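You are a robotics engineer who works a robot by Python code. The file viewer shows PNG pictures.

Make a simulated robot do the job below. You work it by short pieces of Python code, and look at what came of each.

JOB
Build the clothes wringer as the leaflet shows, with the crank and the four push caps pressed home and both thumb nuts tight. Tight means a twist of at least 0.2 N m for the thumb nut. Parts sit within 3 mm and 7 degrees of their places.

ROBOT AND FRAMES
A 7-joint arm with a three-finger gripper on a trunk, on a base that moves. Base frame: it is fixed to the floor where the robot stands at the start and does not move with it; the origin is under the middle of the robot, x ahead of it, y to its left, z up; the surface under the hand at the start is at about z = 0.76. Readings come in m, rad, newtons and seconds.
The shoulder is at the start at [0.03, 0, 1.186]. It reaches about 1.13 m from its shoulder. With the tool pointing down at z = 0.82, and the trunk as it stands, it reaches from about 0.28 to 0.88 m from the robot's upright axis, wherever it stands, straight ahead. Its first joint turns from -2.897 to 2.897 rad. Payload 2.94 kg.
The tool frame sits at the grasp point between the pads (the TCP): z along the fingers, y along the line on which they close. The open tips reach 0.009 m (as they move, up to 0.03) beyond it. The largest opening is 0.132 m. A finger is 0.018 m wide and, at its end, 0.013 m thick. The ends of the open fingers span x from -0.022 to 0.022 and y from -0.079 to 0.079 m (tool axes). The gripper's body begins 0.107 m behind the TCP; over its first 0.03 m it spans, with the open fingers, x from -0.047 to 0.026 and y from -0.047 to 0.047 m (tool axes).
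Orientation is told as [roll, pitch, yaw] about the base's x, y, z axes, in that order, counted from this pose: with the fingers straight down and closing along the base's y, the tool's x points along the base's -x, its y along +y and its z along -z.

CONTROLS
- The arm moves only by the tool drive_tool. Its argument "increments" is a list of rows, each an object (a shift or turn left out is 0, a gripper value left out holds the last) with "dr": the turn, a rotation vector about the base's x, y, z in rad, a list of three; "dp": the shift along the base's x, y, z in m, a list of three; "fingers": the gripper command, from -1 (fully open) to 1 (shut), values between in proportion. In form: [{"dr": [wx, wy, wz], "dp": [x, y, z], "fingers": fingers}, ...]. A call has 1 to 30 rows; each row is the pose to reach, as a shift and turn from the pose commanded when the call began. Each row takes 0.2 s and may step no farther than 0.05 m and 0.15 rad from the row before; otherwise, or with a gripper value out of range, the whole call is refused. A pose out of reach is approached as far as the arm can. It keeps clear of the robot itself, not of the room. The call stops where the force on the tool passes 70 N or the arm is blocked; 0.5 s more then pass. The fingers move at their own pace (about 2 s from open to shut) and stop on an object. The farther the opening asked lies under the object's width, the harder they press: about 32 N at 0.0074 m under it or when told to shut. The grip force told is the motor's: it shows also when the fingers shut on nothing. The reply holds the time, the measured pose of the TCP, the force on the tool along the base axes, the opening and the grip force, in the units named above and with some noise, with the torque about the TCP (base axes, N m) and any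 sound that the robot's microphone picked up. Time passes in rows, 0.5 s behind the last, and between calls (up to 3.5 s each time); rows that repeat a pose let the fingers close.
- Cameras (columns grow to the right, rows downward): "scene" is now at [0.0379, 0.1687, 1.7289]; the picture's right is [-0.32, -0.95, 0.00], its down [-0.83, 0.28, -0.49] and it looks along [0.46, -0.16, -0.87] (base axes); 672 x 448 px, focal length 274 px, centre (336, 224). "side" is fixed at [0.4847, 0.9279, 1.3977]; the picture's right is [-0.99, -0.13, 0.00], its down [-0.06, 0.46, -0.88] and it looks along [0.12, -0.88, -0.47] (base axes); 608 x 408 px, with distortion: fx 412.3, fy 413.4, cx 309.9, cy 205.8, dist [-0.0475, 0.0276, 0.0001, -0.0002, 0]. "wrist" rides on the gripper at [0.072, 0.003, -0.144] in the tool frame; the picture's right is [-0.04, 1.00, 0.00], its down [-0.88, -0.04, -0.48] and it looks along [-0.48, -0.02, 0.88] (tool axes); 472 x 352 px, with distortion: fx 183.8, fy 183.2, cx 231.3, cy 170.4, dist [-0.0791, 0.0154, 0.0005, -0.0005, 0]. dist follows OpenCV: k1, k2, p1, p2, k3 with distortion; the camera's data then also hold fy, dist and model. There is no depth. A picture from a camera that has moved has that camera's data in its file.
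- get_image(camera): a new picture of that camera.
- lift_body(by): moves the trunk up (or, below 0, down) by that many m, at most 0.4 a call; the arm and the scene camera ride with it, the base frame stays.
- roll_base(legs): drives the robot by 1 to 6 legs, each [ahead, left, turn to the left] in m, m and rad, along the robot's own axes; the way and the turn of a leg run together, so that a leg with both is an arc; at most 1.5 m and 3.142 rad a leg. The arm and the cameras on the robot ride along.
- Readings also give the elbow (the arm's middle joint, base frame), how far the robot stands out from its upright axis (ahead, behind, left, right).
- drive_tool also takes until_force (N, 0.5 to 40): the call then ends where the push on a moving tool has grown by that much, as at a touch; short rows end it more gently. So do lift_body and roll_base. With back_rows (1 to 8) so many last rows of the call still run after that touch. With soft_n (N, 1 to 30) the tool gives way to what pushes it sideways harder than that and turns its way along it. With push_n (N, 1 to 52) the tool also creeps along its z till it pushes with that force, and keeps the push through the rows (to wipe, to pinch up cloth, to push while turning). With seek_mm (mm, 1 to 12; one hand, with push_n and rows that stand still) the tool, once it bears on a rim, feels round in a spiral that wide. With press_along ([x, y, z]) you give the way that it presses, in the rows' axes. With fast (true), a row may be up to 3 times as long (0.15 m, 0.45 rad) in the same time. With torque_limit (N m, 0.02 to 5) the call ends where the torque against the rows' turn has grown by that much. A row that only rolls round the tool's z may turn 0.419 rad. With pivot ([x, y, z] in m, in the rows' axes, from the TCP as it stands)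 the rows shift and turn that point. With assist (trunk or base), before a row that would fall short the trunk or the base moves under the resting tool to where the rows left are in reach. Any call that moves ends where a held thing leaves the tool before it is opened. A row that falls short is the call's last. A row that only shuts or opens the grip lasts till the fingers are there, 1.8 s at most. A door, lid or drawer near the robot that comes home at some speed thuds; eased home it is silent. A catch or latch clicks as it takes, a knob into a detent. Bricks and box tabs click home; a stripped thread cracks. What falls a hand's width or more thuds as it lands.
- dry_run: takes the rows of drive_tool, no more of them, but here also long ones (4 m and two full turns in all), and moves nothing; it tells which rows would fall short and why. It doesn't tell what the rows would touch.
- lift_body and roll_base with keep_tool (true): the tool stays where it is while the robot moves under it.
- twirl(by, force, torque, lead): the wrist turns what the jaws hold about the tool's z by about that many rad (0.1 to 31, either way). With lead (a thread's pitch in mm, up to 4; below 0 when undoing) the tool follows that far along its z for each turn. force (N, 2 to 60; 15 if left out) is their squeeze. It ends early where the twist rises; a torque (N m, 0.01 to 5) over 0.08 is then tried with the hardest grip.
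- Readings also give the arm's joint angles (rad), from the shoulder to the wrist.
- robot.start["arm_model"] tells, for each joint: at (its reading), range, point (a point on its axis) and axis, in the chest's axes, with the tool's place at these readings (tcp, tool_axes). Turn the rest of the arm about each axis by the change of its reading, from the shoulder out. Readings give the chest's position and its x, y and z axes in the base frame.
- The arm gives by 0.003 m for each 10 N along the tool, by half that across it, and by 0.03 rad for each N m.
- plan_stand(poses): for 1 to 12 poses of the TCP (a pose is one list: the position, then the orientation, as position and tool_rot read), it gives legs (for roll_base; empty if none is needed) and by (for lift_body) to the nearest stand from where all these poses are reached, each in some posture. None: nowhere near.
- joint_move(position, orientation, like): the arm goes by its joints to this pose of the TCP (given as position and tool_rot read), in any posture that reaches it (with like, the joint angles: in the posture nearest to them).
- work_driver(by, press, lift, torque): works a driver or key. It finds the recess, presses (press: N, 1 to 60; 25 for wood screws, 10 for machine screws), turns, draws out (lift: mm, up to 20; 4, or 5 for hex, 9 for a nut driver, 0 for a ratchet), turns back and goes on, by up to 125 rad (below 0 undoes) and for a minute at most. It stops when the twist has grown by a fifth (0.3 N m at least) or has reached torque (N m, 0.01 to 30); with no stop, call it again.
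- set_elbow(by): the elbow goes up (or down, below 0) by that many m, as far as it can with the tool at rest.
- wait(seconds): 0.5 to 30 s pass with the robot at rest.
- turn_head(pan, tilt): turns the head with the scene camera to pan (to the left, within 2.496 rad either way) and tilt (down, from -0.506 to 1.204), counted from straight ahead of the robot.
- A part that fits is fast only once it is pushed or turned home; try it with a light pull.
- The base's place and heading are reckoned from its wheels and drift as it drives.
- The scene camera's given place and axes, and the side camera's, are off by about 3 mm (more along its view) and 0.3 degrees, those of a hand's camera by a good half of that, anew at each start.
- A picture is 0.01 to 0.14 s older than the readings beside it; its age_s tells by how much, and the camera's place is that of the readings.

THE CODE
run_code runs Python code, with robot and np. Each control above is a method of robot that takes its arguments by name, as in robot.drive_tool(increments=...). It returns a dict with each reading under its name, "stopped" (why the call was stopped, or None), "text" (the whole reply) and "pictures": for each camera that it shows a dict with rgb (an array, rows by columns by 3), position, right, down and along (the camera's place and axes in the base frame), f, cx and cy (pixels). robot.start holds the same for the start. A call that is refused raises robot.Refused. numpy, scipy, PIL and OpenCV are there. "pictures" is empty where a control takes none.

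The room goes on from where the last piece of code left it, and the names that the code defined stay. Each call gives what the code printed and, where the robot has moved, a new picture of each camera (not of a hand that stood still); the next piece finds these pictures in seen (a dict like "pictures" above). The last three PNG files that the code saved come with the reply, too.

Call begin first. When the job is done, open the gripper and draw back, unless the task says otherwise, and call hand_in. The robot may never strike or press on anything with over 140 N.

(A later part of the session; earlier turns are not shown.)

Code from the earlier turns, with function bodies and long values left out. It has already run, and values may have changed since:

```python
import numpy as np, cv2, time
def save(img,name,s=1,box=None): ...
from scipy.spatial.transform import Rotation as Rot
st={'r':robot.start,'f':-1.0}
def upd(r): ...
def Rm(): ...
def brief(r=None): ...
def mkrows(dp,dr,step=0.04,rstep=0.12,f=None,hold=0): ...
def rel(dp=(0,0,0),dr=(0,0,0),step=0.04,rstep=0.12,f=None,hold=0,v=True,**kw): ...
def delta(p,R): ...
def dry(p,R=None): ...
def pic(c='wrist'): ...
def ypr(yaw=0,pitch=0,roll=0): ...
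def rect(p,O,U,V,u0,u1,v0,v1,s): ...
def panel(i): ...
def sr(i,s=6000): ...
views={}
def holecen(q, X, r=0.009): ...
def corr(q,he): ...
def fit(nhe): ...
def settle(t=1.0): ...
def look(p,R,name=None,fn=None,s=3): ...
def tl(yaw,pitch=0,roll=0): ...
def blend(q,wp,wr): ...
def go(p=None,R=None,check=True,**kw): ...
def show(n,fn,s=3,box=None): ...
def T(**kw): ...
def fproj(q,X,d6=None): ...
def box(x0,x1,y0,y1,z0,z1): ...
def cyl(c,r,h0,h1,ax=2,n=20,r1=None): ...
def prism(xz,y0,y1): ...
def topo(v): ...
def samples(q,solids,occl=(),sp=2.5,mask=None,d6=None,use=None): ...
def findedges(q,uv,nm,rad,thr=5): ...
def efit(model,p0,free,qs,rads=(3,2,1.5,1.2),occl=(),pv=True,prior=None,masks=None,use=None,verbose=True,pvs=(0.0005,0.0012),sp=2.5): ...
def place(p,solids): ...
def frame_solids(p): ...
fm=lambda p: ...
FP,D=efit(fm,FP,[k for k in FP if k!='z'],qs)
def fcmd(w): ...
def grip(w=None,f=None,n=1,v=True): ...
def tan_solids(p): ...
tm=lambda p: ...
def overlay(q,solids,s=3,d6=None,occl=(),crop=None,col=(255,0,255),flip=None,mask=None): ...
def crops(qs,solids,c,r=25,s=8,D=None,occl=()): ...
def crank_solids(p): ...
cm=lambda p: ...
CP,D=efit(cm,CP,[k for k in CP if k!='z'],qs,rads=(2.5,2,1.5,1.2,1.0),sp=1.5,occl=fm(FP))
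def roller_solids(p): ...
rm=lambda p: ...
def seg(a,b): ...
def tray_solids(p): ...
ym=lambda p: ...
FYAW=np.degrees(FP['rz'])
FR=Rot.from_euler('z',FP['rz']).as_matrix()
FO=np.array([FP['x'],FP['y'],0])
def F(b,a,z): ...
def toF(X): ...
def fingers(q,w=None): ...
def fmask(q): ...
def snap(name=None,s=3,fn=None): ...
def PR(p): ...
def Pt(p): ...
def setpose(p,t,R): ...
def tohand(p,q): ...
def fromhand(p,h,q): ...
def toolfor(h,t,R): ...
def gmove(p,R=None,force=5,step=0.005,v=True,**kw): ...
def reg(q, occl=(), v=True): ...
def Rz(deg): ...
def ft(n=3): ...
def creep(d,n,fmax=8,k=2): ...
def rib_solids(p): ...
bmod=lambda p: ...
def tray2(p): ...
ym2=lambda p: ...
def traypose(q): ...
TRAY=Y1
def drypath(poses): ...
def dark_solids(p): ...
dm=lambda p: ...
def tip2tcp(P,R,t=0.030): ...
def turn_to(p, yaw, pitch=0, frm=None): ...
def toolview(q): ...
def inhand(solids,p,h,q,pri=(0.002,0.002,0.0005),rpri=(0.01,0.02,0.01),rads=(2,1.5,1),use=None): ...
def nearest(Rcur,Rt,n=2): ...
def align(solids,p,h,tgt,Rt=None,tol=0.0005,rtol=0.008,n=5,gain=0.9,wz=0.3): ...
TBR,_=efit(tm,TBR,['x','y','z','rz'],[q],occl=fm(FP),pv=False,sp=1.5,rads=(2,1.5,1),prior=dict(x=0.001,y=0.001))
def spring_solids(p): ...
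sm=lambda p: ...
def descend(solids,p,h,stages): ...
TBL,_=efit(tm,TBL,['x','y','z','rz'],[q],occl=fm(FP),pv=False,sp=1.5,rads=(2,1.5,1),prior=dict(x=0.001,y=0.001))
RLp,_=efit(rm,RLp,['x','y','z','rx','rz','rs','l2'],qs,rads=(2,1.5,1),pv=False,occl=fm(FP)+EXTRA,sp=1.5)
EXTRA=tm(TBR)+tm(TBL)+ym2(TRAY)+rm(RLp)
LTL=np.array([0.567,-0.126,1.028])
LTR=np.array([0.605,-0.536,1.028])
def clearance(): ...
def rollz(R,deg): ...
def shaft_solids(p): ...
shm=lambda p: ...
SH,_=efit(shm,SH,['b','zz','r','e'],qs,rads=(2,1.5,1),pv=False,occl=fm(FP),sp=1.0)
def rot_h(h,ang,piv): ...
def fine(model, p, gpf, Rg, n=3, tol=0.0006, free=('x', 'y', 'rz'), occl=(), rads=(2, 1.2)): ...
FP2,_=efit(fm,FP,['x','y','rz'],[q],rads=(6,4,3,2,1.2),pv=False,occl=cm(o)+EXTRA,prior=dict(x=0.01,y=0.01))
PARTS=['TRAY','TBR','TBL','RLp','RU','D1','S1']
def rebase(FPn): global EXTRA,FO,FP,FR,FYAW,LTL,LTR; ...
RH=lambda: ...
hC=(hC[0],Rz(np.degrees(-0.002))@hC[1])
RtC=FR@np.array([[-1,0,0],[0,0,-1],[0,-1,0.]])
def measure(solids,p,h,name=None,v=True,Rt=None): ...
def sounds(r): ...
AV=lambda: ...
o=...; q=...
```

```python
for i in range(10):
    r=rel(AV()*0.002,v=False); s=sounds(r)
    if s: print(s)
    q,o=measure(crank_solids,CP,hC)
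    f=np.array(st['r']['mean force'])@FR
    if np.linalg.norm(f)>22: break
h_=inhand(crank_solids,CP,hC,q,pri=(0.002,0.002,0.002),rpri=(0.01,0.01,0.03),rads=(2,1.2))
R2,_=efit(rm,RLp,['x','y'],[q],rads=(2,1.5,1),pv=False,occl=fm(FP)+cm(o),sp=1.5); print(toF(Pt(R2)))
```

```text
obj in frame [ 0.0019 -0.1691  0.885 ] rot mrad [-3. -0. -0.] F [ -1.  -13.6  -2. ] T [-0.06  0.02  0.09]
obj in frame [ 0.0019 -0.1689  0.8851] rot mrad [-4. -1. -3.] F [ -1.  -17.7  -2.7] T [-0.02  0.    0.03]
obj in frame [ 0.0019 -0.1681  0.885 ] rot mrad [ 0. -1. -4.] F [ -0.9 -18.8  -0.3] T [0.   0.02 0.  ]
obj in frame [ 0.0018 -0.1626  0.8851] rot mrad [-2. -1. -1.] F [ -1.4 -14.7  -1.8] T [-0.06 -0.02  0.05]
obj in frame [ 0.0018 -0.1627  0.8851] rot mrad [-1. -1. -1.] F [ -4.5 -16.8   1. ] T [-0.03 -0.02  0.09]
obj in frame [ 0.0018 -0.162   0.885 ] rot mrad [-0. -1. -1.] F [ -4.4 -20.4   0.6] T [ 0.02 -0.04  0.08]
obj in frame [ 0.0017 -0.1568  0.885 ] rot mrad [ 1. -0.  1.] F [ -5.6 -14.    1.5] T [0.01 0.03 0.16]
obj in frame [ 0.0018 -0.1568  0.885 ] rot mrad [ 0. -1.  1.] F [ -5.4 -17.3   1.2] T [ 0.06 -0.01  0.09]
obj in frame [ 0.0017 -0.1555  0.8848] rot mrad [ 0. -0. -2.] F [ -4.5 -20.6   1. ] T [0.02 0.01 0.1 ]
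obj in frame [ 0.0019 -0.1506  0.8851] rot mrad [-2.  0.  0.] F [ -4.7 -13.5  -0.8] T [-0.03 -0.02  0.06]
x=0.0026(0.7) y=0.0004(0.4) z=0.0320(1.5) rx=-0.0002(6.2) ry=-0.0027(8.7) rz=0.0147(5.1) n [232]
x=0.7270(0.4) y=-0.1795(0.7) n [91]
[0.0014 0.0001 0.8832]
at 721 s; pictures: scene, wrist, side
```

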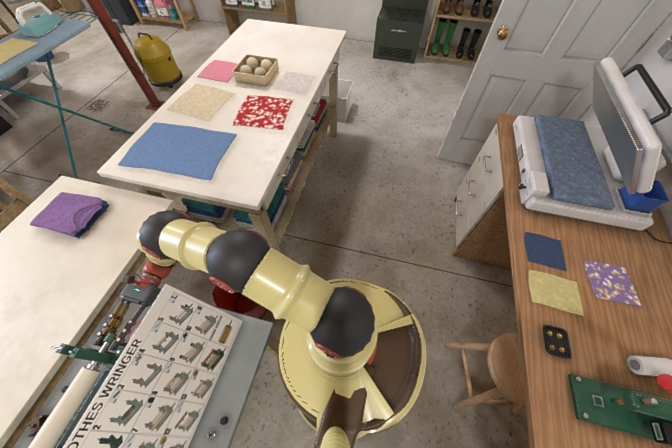

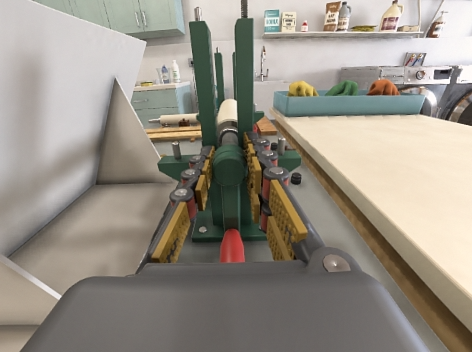

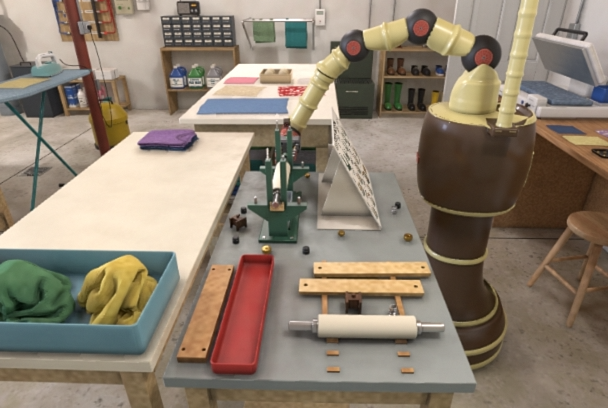

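```python
rel(-AV()*0.004,v=False)
grip(0.044,n=2)
rel(-AV()*0.017,step=0.005); settle(); q=snap('c11'); q=reg(q,occl=EXTRA+cm(o))
CK=setpose(CP,F(0.0012,-0.169,0.8843),RtC)
CK,_=efit(cm,CK,['x','y'],[q],rads=(2,1.5,1),pv=False,sp=1.5); print(toF(Pt(CK)),toF(q['tcp']))
save(crops([q],cm(CK)+rm(RLp),Pt(CK),r=65,s=5)[::-1,::-1].copy(),'a.png')
grip(f=1,n=2); q,o=measure(crank_solids,CP,hC)
for i in range(8):
    r=rel(-AV()*0.0015,v=False); s=sounds(r)
    if s: print(s)
    q,o=measure(crank_solids,CP,hC)
    f=np.array(st['r']['mean force'])@FR
    if abs(f[1])>7: break
```

```text
p [ 0.748  -0.3625  0.8848] rpy [-1.423  1.568 -2.882] F [0.0, -0.8, -0.9] T [-0.02, 0.01, -0.01] w 0.0444 0.1 stop: None ['mean force: [-0.61, -0.39, 0.08]', "joints allow a turn about the tool's z of: [2.443, -3.84]"]
p [ 0.7495 -0.3757  0.8841] rpy [-1.394  1.567 -2.853] F [0.5, -0.7, 0.2] T [0.02, 0.0, -0.03] w 0.0444 0.0 stop: None ["joints allow a turn about the tool's z of: [2.443, -3.84]"]
reg dTCP mm [ 0.1 -0.9 -0.6] mrad [-2.5 -2.2 -1.9]
x=0.7452(0.1) y=-0.3460(0.6) n [262]
[ 0.0008 -0.1675  0.8843] [ 0.0014 -0.1985  0.8844]
p [ 0.7497 -0.3753  0.8842] rpy [1.887 1.569 0.43 ] F [-0.5, -0.8, -0.3] T [-0.02, 0.04, 0.01] w 0.0305 32.1 stop: None ['mean force: [0.33, 0.0, -0.04]', "joints allow a turn about the tool's z of: [2.443, -3.84]"]
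obj in frame [ 0.0017 -0.1654  0.8846] rot mrad [-2. -4.  1.] F [-0.5 -0.4  0.1] T [0.02 0.03 0.  ]
obj in frame [ 0.0016 -0.166   0.8847] rot mrad [-2. -4.  1.] F [0.3 3.2 0.1] T [-0.01  0.   -0.03]
obj in frame [ 0.0017 -0.1673  0.8847] rot mrad [-2. -4.  1.] F [-0.   4.   0.2] T [-0.04  0.01 -0.05]
obj in frame [ 0.0016 -0.1675  0.8846] rot mrad [-2. -5.  1.] F [0.2 4.8 0.5] T [ 0.03 -0.02 -0.05]
obj in frame [ 0.0017 -0.168   0.8845] rot mrad [-2. -5.  1.] F [-0.7  7.1  0.9] T [ 0.01  0.03 -0.03]
at 733 s; pictures: scene, wrist, side, a.png
```

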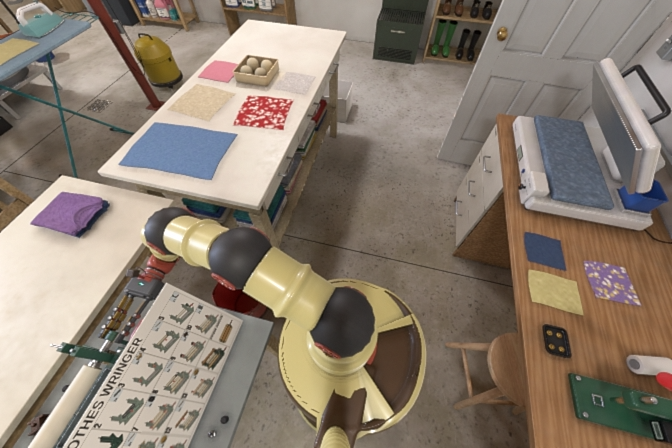

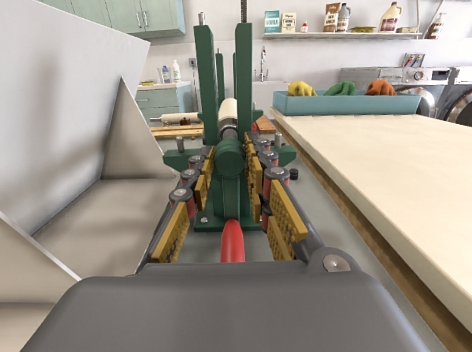

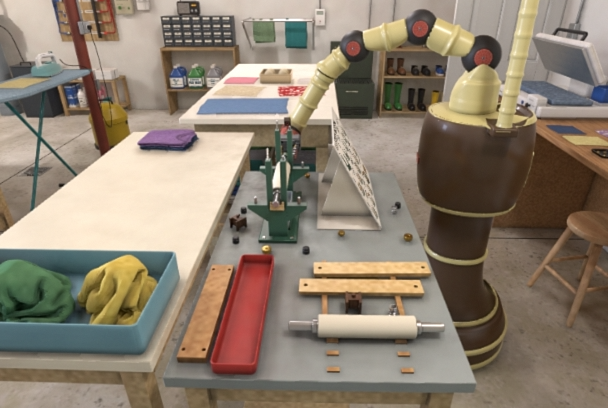

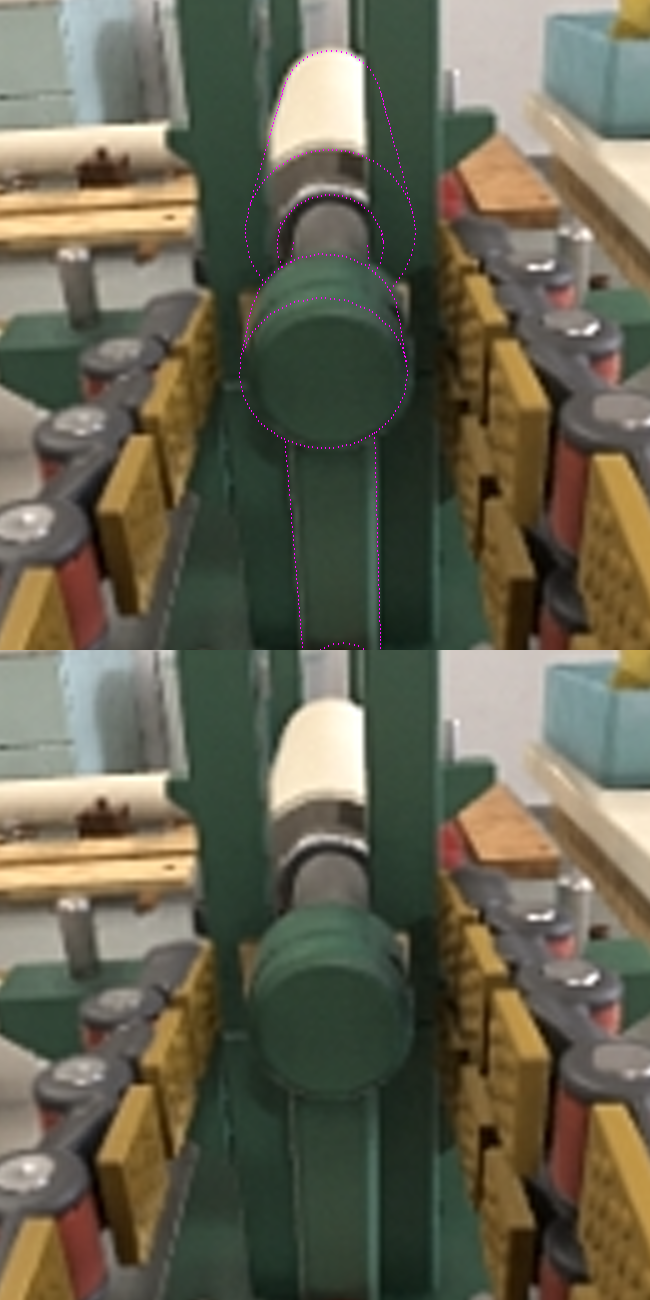

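```python
for i in range(6):
    rel(AV()*0.0012,v=False); q,o=measure(crank_solids,CP,hC)
    if toF(Pt(o))[1]>-0.1671: break
grip(0.046,n=2); st['Rt']=None
rel(-AV()*0.05,step=0.01,v=False)
go(F(0,-0.26,0.96),tl(FYAW-90,60),v=False,step=0.02,rstep=0.08)
go(F(0,-0.26,1.0),tl(FYAW-90,20),v=False)
grip(f=-1,v=False)
qa=look(F(-0.0,-0.27,0.97),tl(FYAW-45,10),'c12')
go(F(0.0,-0.25,1.10),tl(FYAW,0),v=False)
qb=look(F(0.0,-0.20,1.10),tl(FYAW,10),'c13')
r=upd(robot.roll_base(legs=[[-0.012,0.32,0]],keep_tool=True)); brief(); upd(robot.turn_head(pan=-0.33,tilt=1.059))
qs=[reg(q,occl=EXTRA+cm(CK)) for q in(qa,qb)]
CK,_=efit(cm,CK,['x','y','z','ry'],qs,rads=(2,1.5,1),pv=False,sp=1.5,occl=fm(FP)); print(toF(Pt(CK)))
R2,_=efit(rm,RLp,['x','y','z'],qs,rads=(2,1.5,1),pv=False,occl=fm(FP)+cm(CK),sp=1.5); print(toF(Pt(R2)))
save(crops(qs,cm(CK)+rm(R2),Pt(CK)+[0,0,-0.02],r=60,s=5,occl=fm(FP)),'a.png')
```

```text
obj in frame [ 0.0018 -0.1683  0.8846] rot mrad [-3. -5.  2.] F [-2.2  5.2  0.8] T [ 0.01 -0.01  0.02]
obj in frame [ 0.0018 -0.1685  0.8846] rot mrad [-2. -6.  2.] F [-2.8  1.6  3. ] T [-0.03 -0.01  0.06]
obj in frame [ 0.0018 -0.1684  0.8846] rot mrad [-2. -5.  3.] F [-2.1 -0.2  0.3] T [0.   0.02 0.03]
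obj in frame [ 0.0018 -0.1681  0.8846] rot mrad [-2. -5.  2.] F [-0.6 -1.6  0.2] T [-0.01  0.06  0.05]
obj in frame [ 0.0019 -0.1679  0.8846] rot mrad [-2. -4.  3.] F [-2.5 -2.8  0.1] T [-0.02 -0.03  0.04]
obj in frame [ 0.0018 -0.167   0.8846] rot mrad [-2. -4.  2.] F [-1.9 -5.2  0. ] T [0.01 0.02 0.02]
p [ 0.7503 -0.3751  0.8849] rpy [2.425 1.571 0.968] F [0.3, -0.5, 0.4] T [0.0, -0.02, -0.01] w 0.046 0.2 stop: None ['mean force: [-0.39, -1.75, -0.27]', "joints allow a turn about the tool's z of: [2.443, -3.84]"]
p [ 0.7494 -0.3812  1.1006] rpy [0.    0.175 0.113] F [-0.7, 0.3, 0.1] T [0.02, -0.01, 0.0] w 0.1319 0.0 stop: None []
reg dTCP mm [-0.6  0.4 -0.2] mrad [-0.5 -1.1 -1. ]
reg dTCP mm [-0.5  1.1 -0.8] mrad [-0.2 -1.  -0.1]
x=0.7455(0.3) y=-0.3491(0.3) z=0.8871(1.3) ry=-0.0113(4.1) n [192, 131]
[ 0.0008 -0.1706  0.8871]
x=0.7272(0.1) y=-0.1803(0.7) z=0.8844(1.0) n [75, 195]
[ 0.0015 -0.0008  0.8844]
at 764 s; pictures: scene, wrist, side, a.png
```

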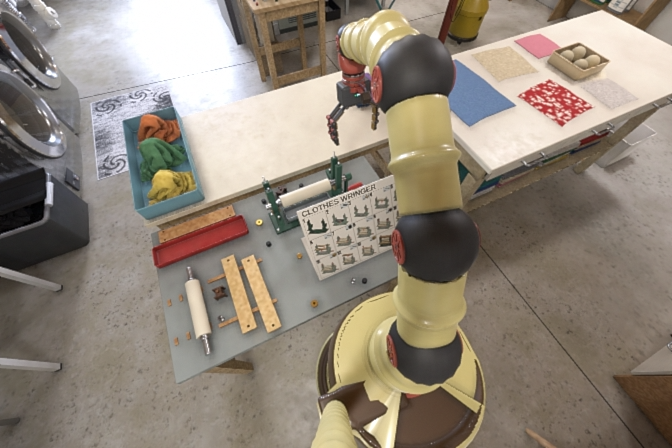

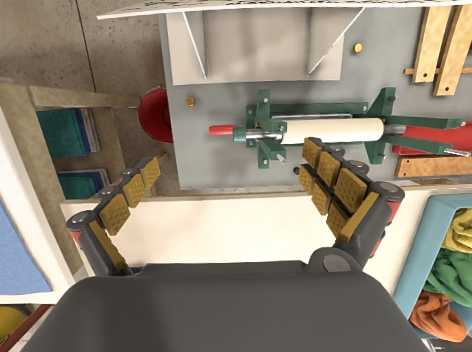

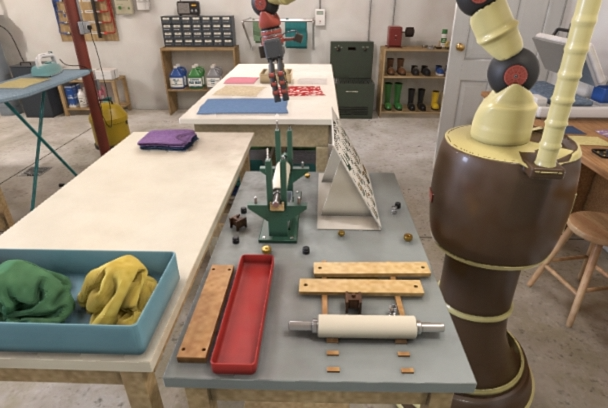

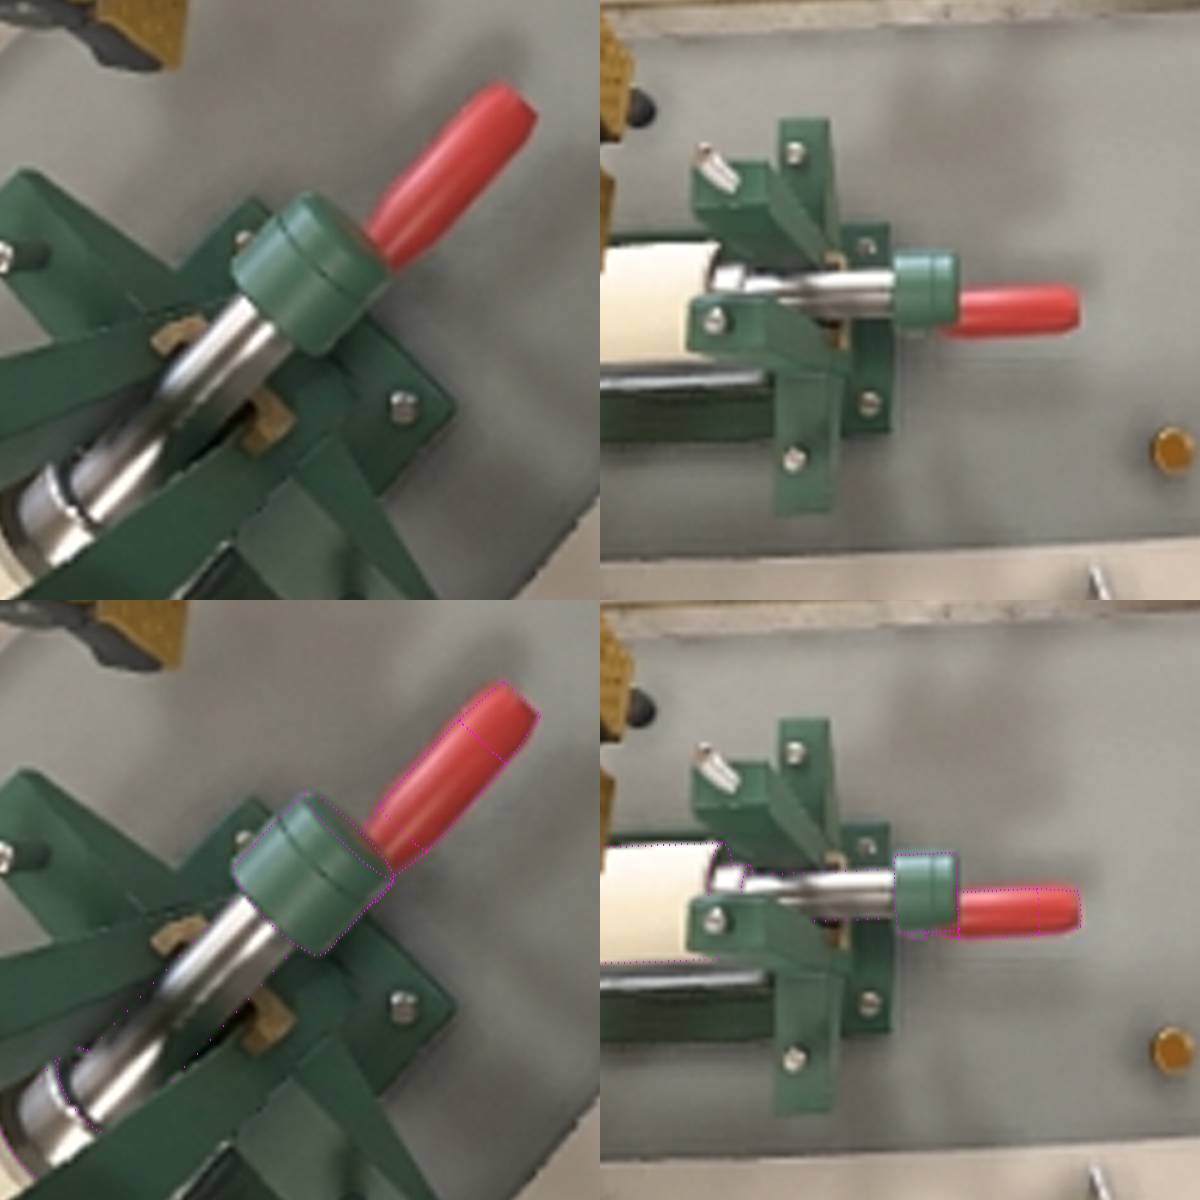

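```python
RLp=R2; CK=setpose(CK,F(0.0012,-0.1700,0.8843),RtC); PARTS.append('CK')
EXTRA=tm(TBR)+tm(TBL)+ym2(TRAY)+rm(RLp)+cm(CK)
qs=[look(F(-0.02,-0.10,1.09),tl(FYAW,5)),look(F(-0.03,0.03,1.09),tl(FYAW+40,0)),look(F(-0.02,0.12,1.09),tl(FYAW+90,-5)),look(F(-0.04,0.16,1.09),tl(FYAW,0))]
FP2,D=efit(fm,FP,['x','y','rz'],qs,rads=(6,4,3),pv=False,occl=EXTRA,prior=dict(x=0.01,y=0.01)); rebase(FP2)
FP2,D=efit(fm,FP,['x','y','rz'],qs,rads=(2,1.2),occl=EXTRA); rebase(FP2); print((D*1000).round(1))
def board_solids(p): return [box(-p['w'],p['w'],-p['l'],p['l'],0,p['h'])]+[cyl((p['hx'],s*p['hy']),p['hr'],p['h']-0.0001,p['h']+0.0001) for s in(1,-1)]
bom=lambda p:place(p,board_solids(p))
go([0.50,0.10,1.05],tl(FYAW),v=False)
qs=[look([0.50,0.11,0.92],tl(FYAW,10),'n0'),look([0.42,0.10,0.88],tl(FYAW,0),'n1'),look([0.46,0.10,0.90],tl(-70,-5),'n2')]
show('n0','a.png')
c,a_,l_=seg([0.3193,0.0566],[0.5731,0.092]); B1=dict(x=c[0],y=c[1]+0.002,z=0.768,rz=a_,w=0.023,l=0.15,h=0.010,hx=0,hy=0.13,hr=0.005)
c,a_,l_=seg([0.3416,0.1347],[0.6005,0.1633]); B2=dict(B1,x=c[0],y=c[1]+0.002,rz=a_)
B1,_=efit(bom,B1,['x','y','rz'],qs,rads=(6,4,3),pv=False); B2,_=efit(bom,B2,['x','y','rz'],qs,rads=(6,4,3),pv=False)
B1,D=efit(bom,B1,list(B1),qs,rads=(3,2,1.2),occl=bom(B2),sp=1.5); B2,D=efit(bom,B2,list(B2),qs,rads=(3,2,1.2),occl=bom(B1),sp=1.5)
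save(overlay(qs[2],bom(B1)+bom(B2),3,D[2]),'b.png')
```

```text
x=0.7239(0.1) y=-0.1859(0.1) rz=0.1173(0.5) n [690, 819, 401, 810]
x=0.7243(0.3) y=-0.1862(0.3) rz=0.1172(0.8) n [679, 813, 405, 815]
[[ 0.1  0.2 -0.2 -0.2 -1.2  0.1]
 [-0.6 -0.5  0.3 -0.2 -0.4  0.1]
 [ 0.3 -0.2 -0.1 -0.1 -1.5  0.5]
 [ 0.2  0.5  0.5 -0.7 -2.4 -0.2]]
x=0.4429(0.2) y=0.0733(0.1) rz=-1.4265(0.7) n [291, 329, 290]
x=0.4673(0.2) y=0.1482(0.1) rz=-1.4539(0.8) n [317, 305, 334]
x=0.4432(0.4) y=0.0727(0.5) z=0.7747(1.6) rz=-1.4264(0.9) w=0.0241(0.1) l=0.1463(0.9) h=0.0003(0.6) hx=0.0001(0.2) hy=0.1308(0.7) hr=0.0046(0.1) n [299, 349, 303]
x=0.4680(0.5) y=0.1482(0.4) z=0.7722(2.3) rz=-1.4538(0.9) w=0.0241(0.1) l=0.1457(0.8) h=0.0030(2.0) hx=-0.0002(0.1) hy=0.1308(0.7) hr=0.0047(0.1) n [345, 347, 356]
at 788 s; pictures: scene, wrist, side, a.png, b.png
```

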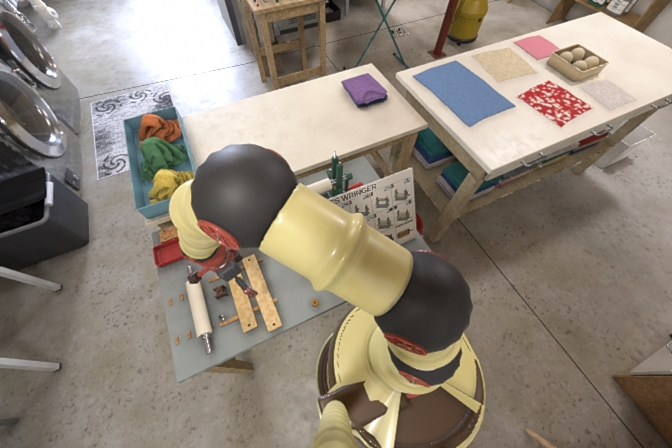

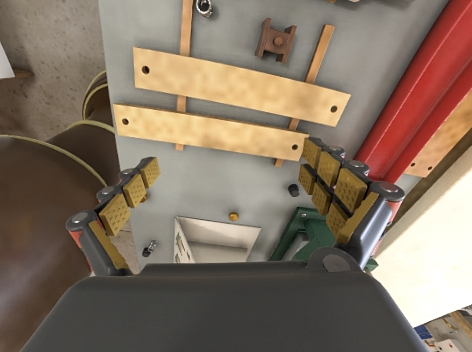

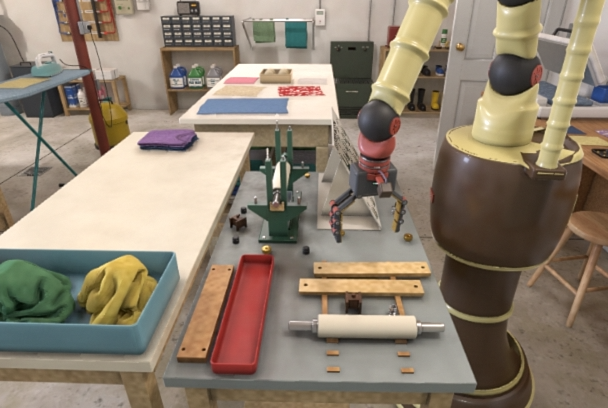

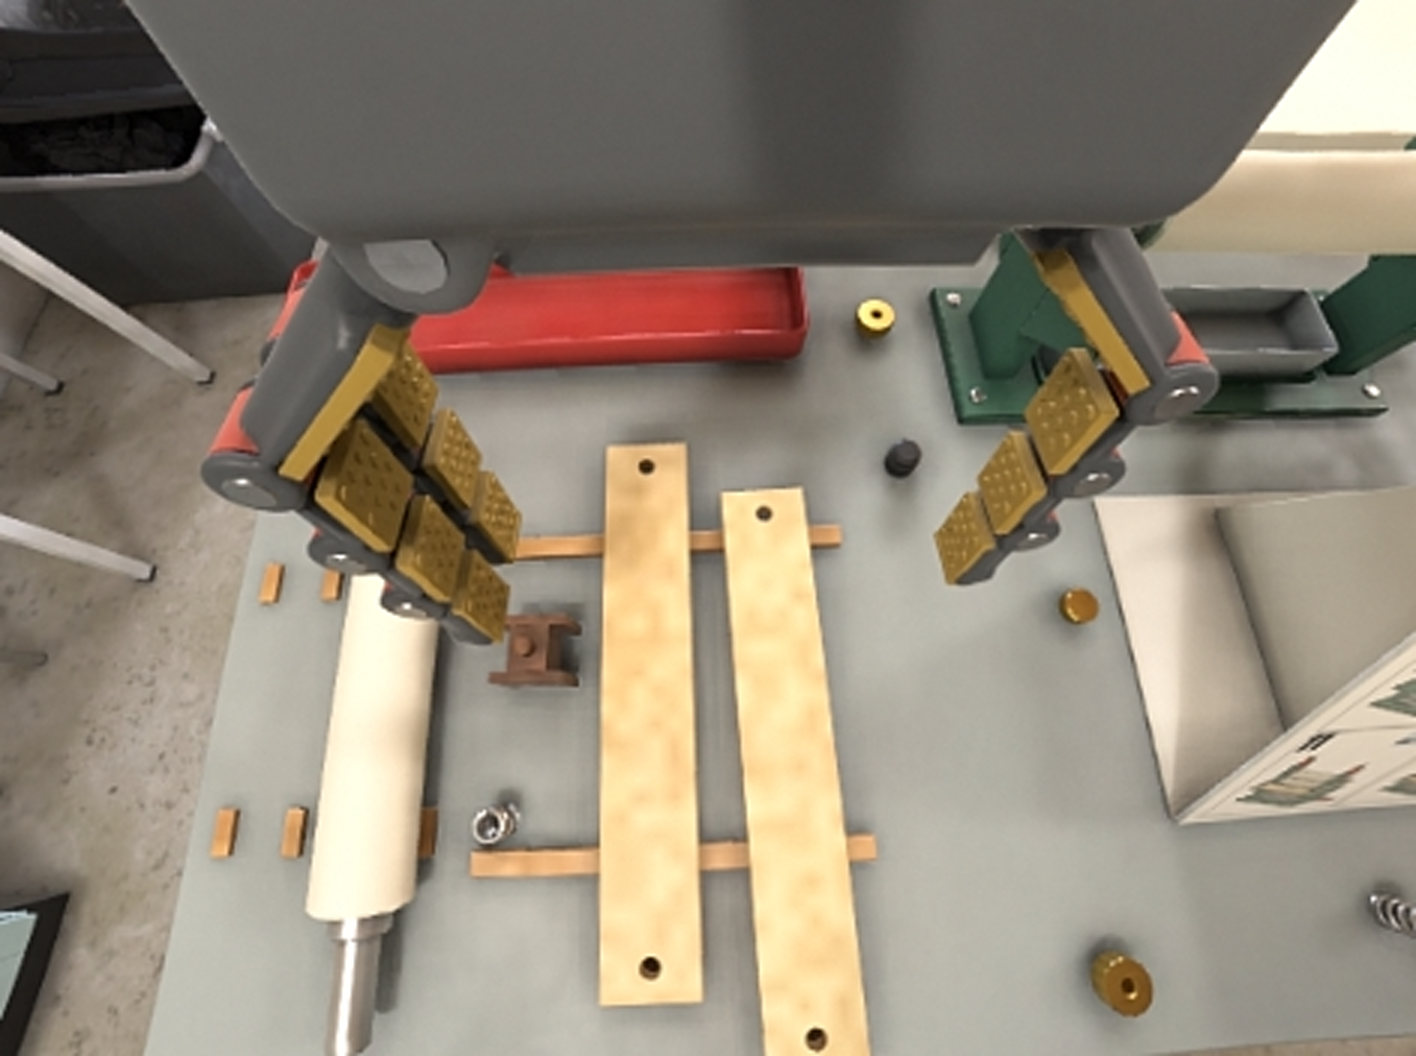

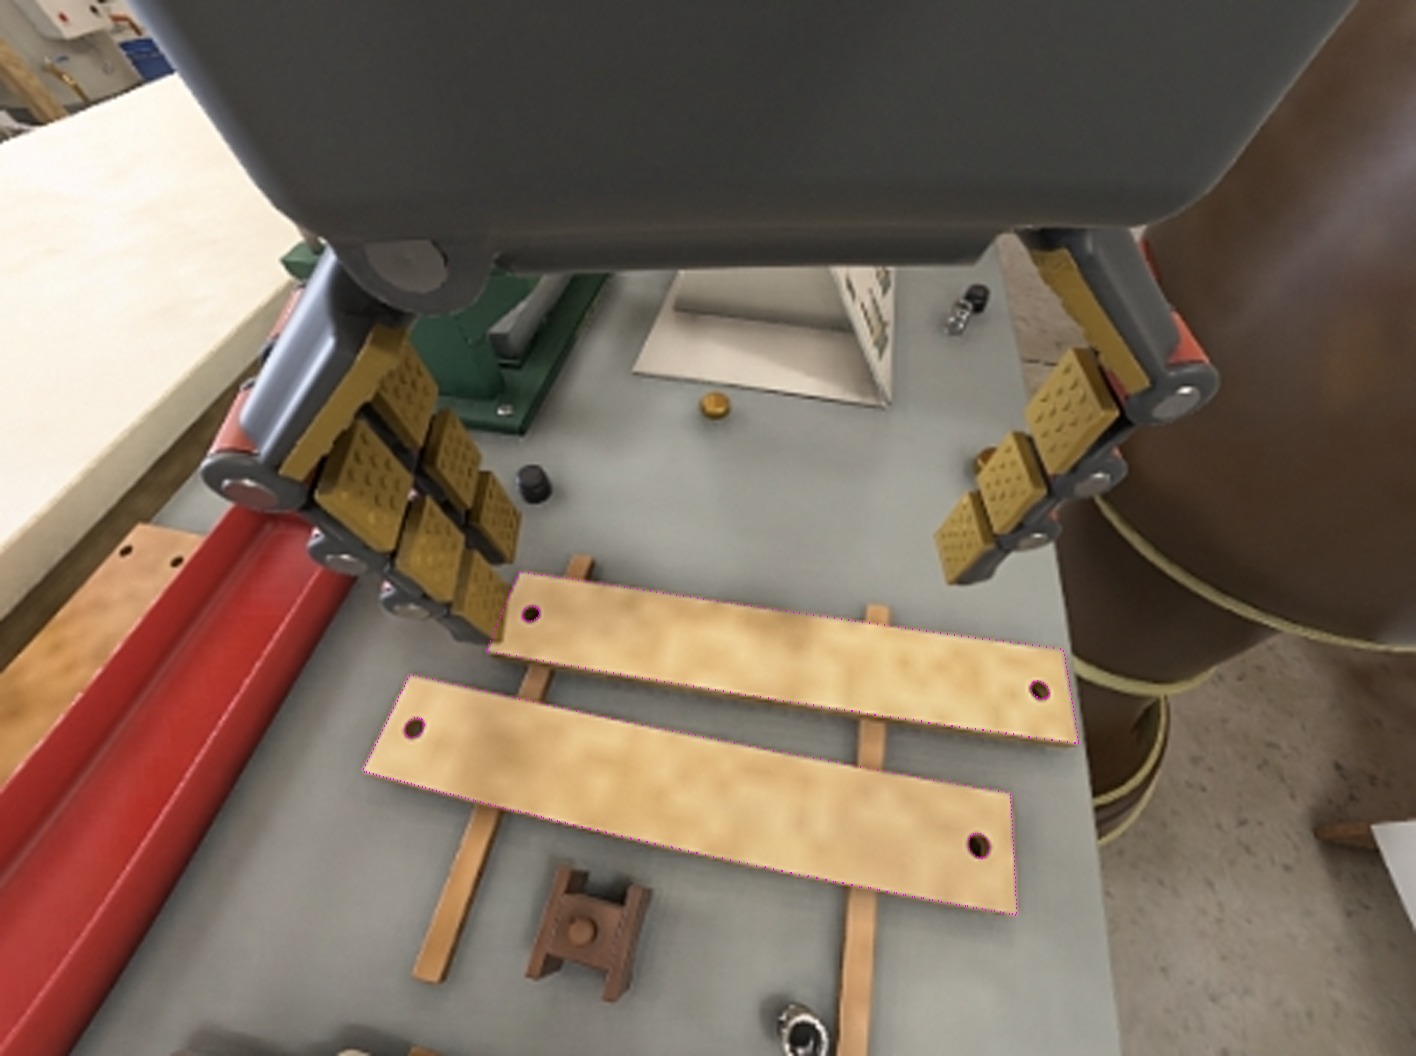

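```python
for B in(B1,B2): B.update(z=0.768,h=0.0093,w=0.024,l=0.145,hy=0.130,hx=0,hr=0.0047)
qs=[views[n] for n in('n0','n1','n2')]
B1,_=efit(bom,B1,['x','y','rz'],qs,rads=(2,1.2),occl=bom(B2),sp=1.5); B2,_=efit(bom,B2,['x','y','rz'],qs,rads=(2,1.2),occl=bom(B1),sp=1.5)
save(crops([views['l5'],views['l8']],[],[0.35,0.13,0.773],r=50,s=6)[:600],'b.png')
def pickboard(B,off=0.02,other=()):
    ya=np.degrees(B['rz'])+90; ax=Rz(ya)@[1,0,0]; Rg=tl(ya)
    gf=lambda p:np.array([p['x'],p['y'],0.8005])-off*ax
    grip(0.056,v=False)
    go(gf(B)+[0,0,0.04],Rg,v=False)
    B,q=fine(bom,B,lambda p:gf(p)+[0,0,0.012],Rg,n=1,tol=0.001,occl=other,rads=(3,2,1.2))
    B,q=fine(bom,B,gf,Rg,n=3,tol=0.0008,occl=other)
    return B,q
B1,q=pickboard(B1,other=bom(B2))
save(overlay(q,bom(B1)+bom(B2),3,mask=q['mask']),'a.png')
```

```text
x=0.4431(0.4) y=0.0730(0.4) rz=-1.4263(0.9) n [304, 350, 309]
x=0.4677(0.4) y=0.1482(0.4) rz=-1.4538(0.9) n [346, 348, 358]
err mm [  1.1  -1.  -29.8] mrad [4. 1. 5.]
err mm [-1.5  0.1  2.2] mrad [4. 0. 5.]
err mm [-1.6  0.1 -9.8] mrad [4. 0. 5.]
err mm [ 2.2  0.1 -0.8] mrad [3. 1. 5.]
err mm [0.5 0.5 0.7] mrad [4. 1. 5.]
err mm [ 0.5  0.  -0.6] mrad [3. 1. 5.]
at 803 s; pictures: scene, wrist, side, b.png, a.png
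```

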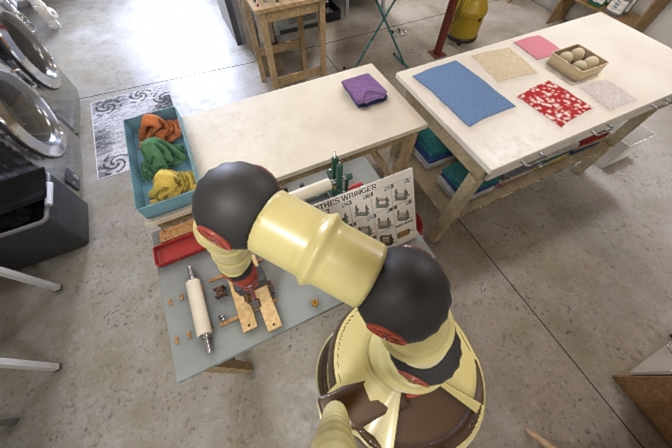

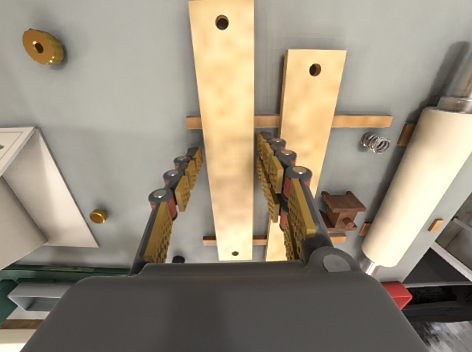

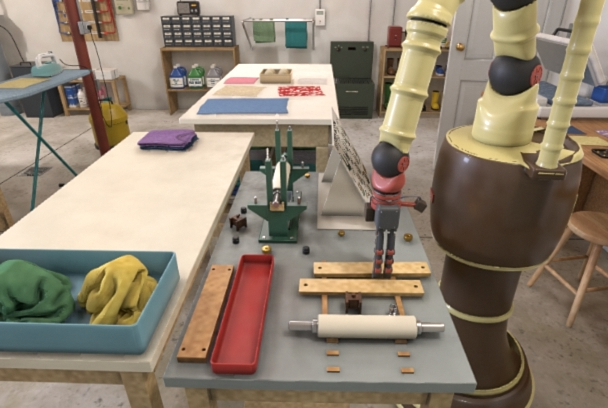

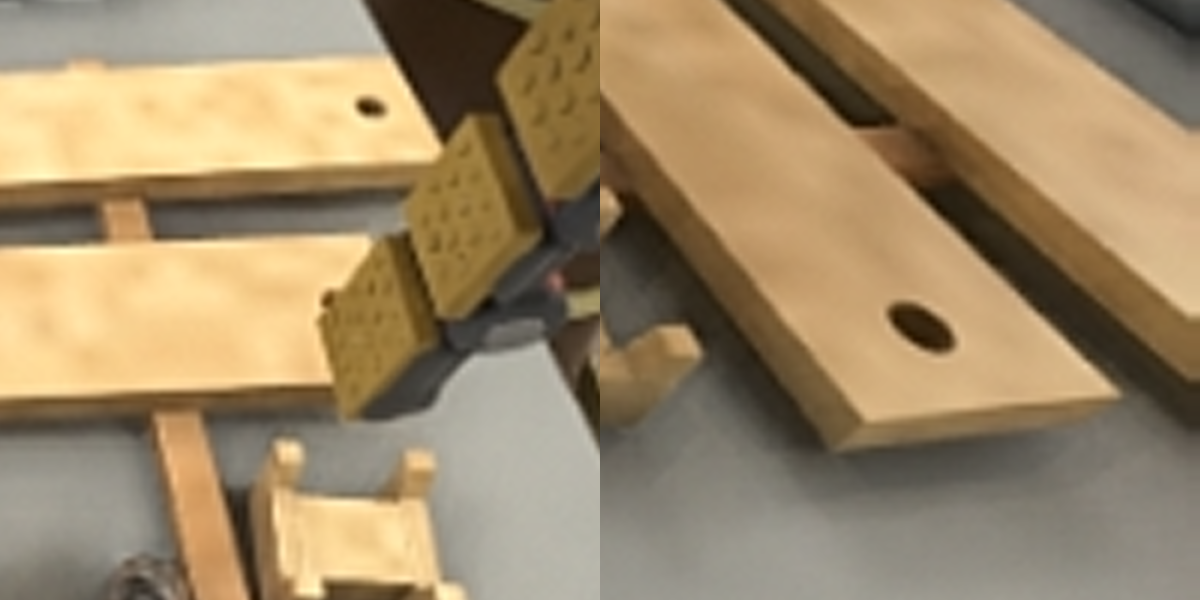

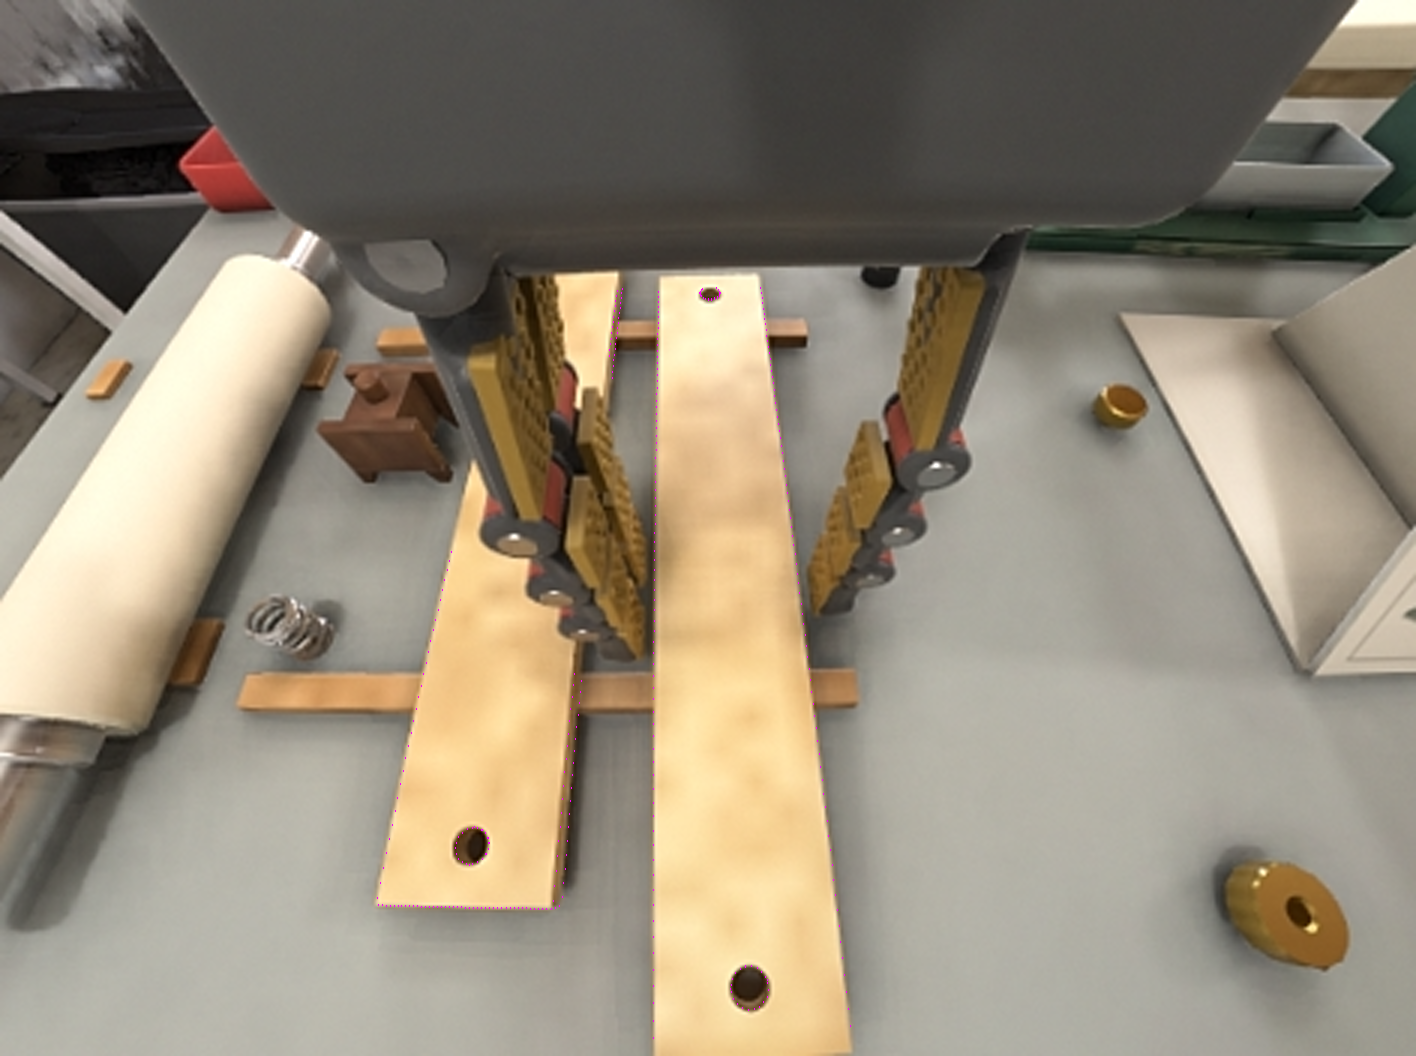

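```python
def liftboard(B,w=0.041):
    grip(w,n=2); settle(); q1=snap()
    h0=tohand(B,q1); h0[0][1]=-0.0003
    rel([0,0,0.04],step=0.005,v=False); f,t=ft(); print(f,t); q=snap()
    h=inhand(board_solids,B,h0,q,pri=(0.002,0.002,0.0005),rpri=(0.02,0.02,0.01),rads=(3,2,1.2)); return h
hB=liftboard(B1)
go([0.44,0.10,1.09],tl(8),v=False)
go([0.58,0.0,1.10],tl(60),v=False)
go(F(0.06,-0.02,1.10),tl(FYAW+90),v=False)
go(F(0.06,-0.02,0.97),tl(FYAW+90),v=False,step=0.02)
settle(); q=snap(); hB=inhand(board_solids,B1,hB,q,pri=(0.002,0.002,0.0005),rpri=(0.02,0.02,0.01))
q,o=align(board_solids,B1,hB,F(0.06,0,0.905),n=3,tol=0.001,rtol=0.005)
save(overlay(q,bom(o)+fm(FP),3,mask=q['mask'],occl=EXTRA),'a.png')
```

```text
p [0.4237 0.0716 0.8014] rpy [-0.004  0.002  0.139] F [0.5, -0.5, 0.6] T [-0.03, 0.01, 0.0] w 0.048 25.1 stop: None ['mean force: [-0.09, 0.05, 0.25]', "joints allow a turn about the tool's z of: [2.269, -3.665]"]
[-0.1839 -0.3073 -0.82  ] [-0.0127  0.0351 -0.0133]
x=-0.0205(0.2) y=-0.0001(0.1) z=0.0334(0.3) rx=-0.0053(18.3) ry=0.0027(3.6) rz=0.0015(0.8) n [187]
x=-0.0201(0.2) y=-0.0003(0.1) z=0.0332(0.3) rx=-0.0002(18.3) ry=0.0008(3.6) rz=0.0006(0.8) n [187]
obj in frame [0.0585 0.0021 0.934 ] rot mrad [-2. 12.  2.] F [ 0.2 -0.2 -0.9] T [-0.07 -0.   -0.04]
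obj in frame [ 0.059  -0.0001  0.9059] rot mrad [2. 2. 3.] F [-0.1  0.2 -0.9] T [-0.01 -0.03  0.03]
obj in frame [0.0606 0.0002 0.9053] rot mrad [-4. -4.  3.] F [ 0.1 -0.1 -0.9] T [-0.04  0.01 -0.02]
obj in frame [0.06   0.0001 0.9046] rot mrad [-2.  7. -6.] F [ 0.1  0.1 -1.1] T [ 0.02 -0.02 -0.05]
at 825 s; pictures: scene, wrist, side, a.png
```

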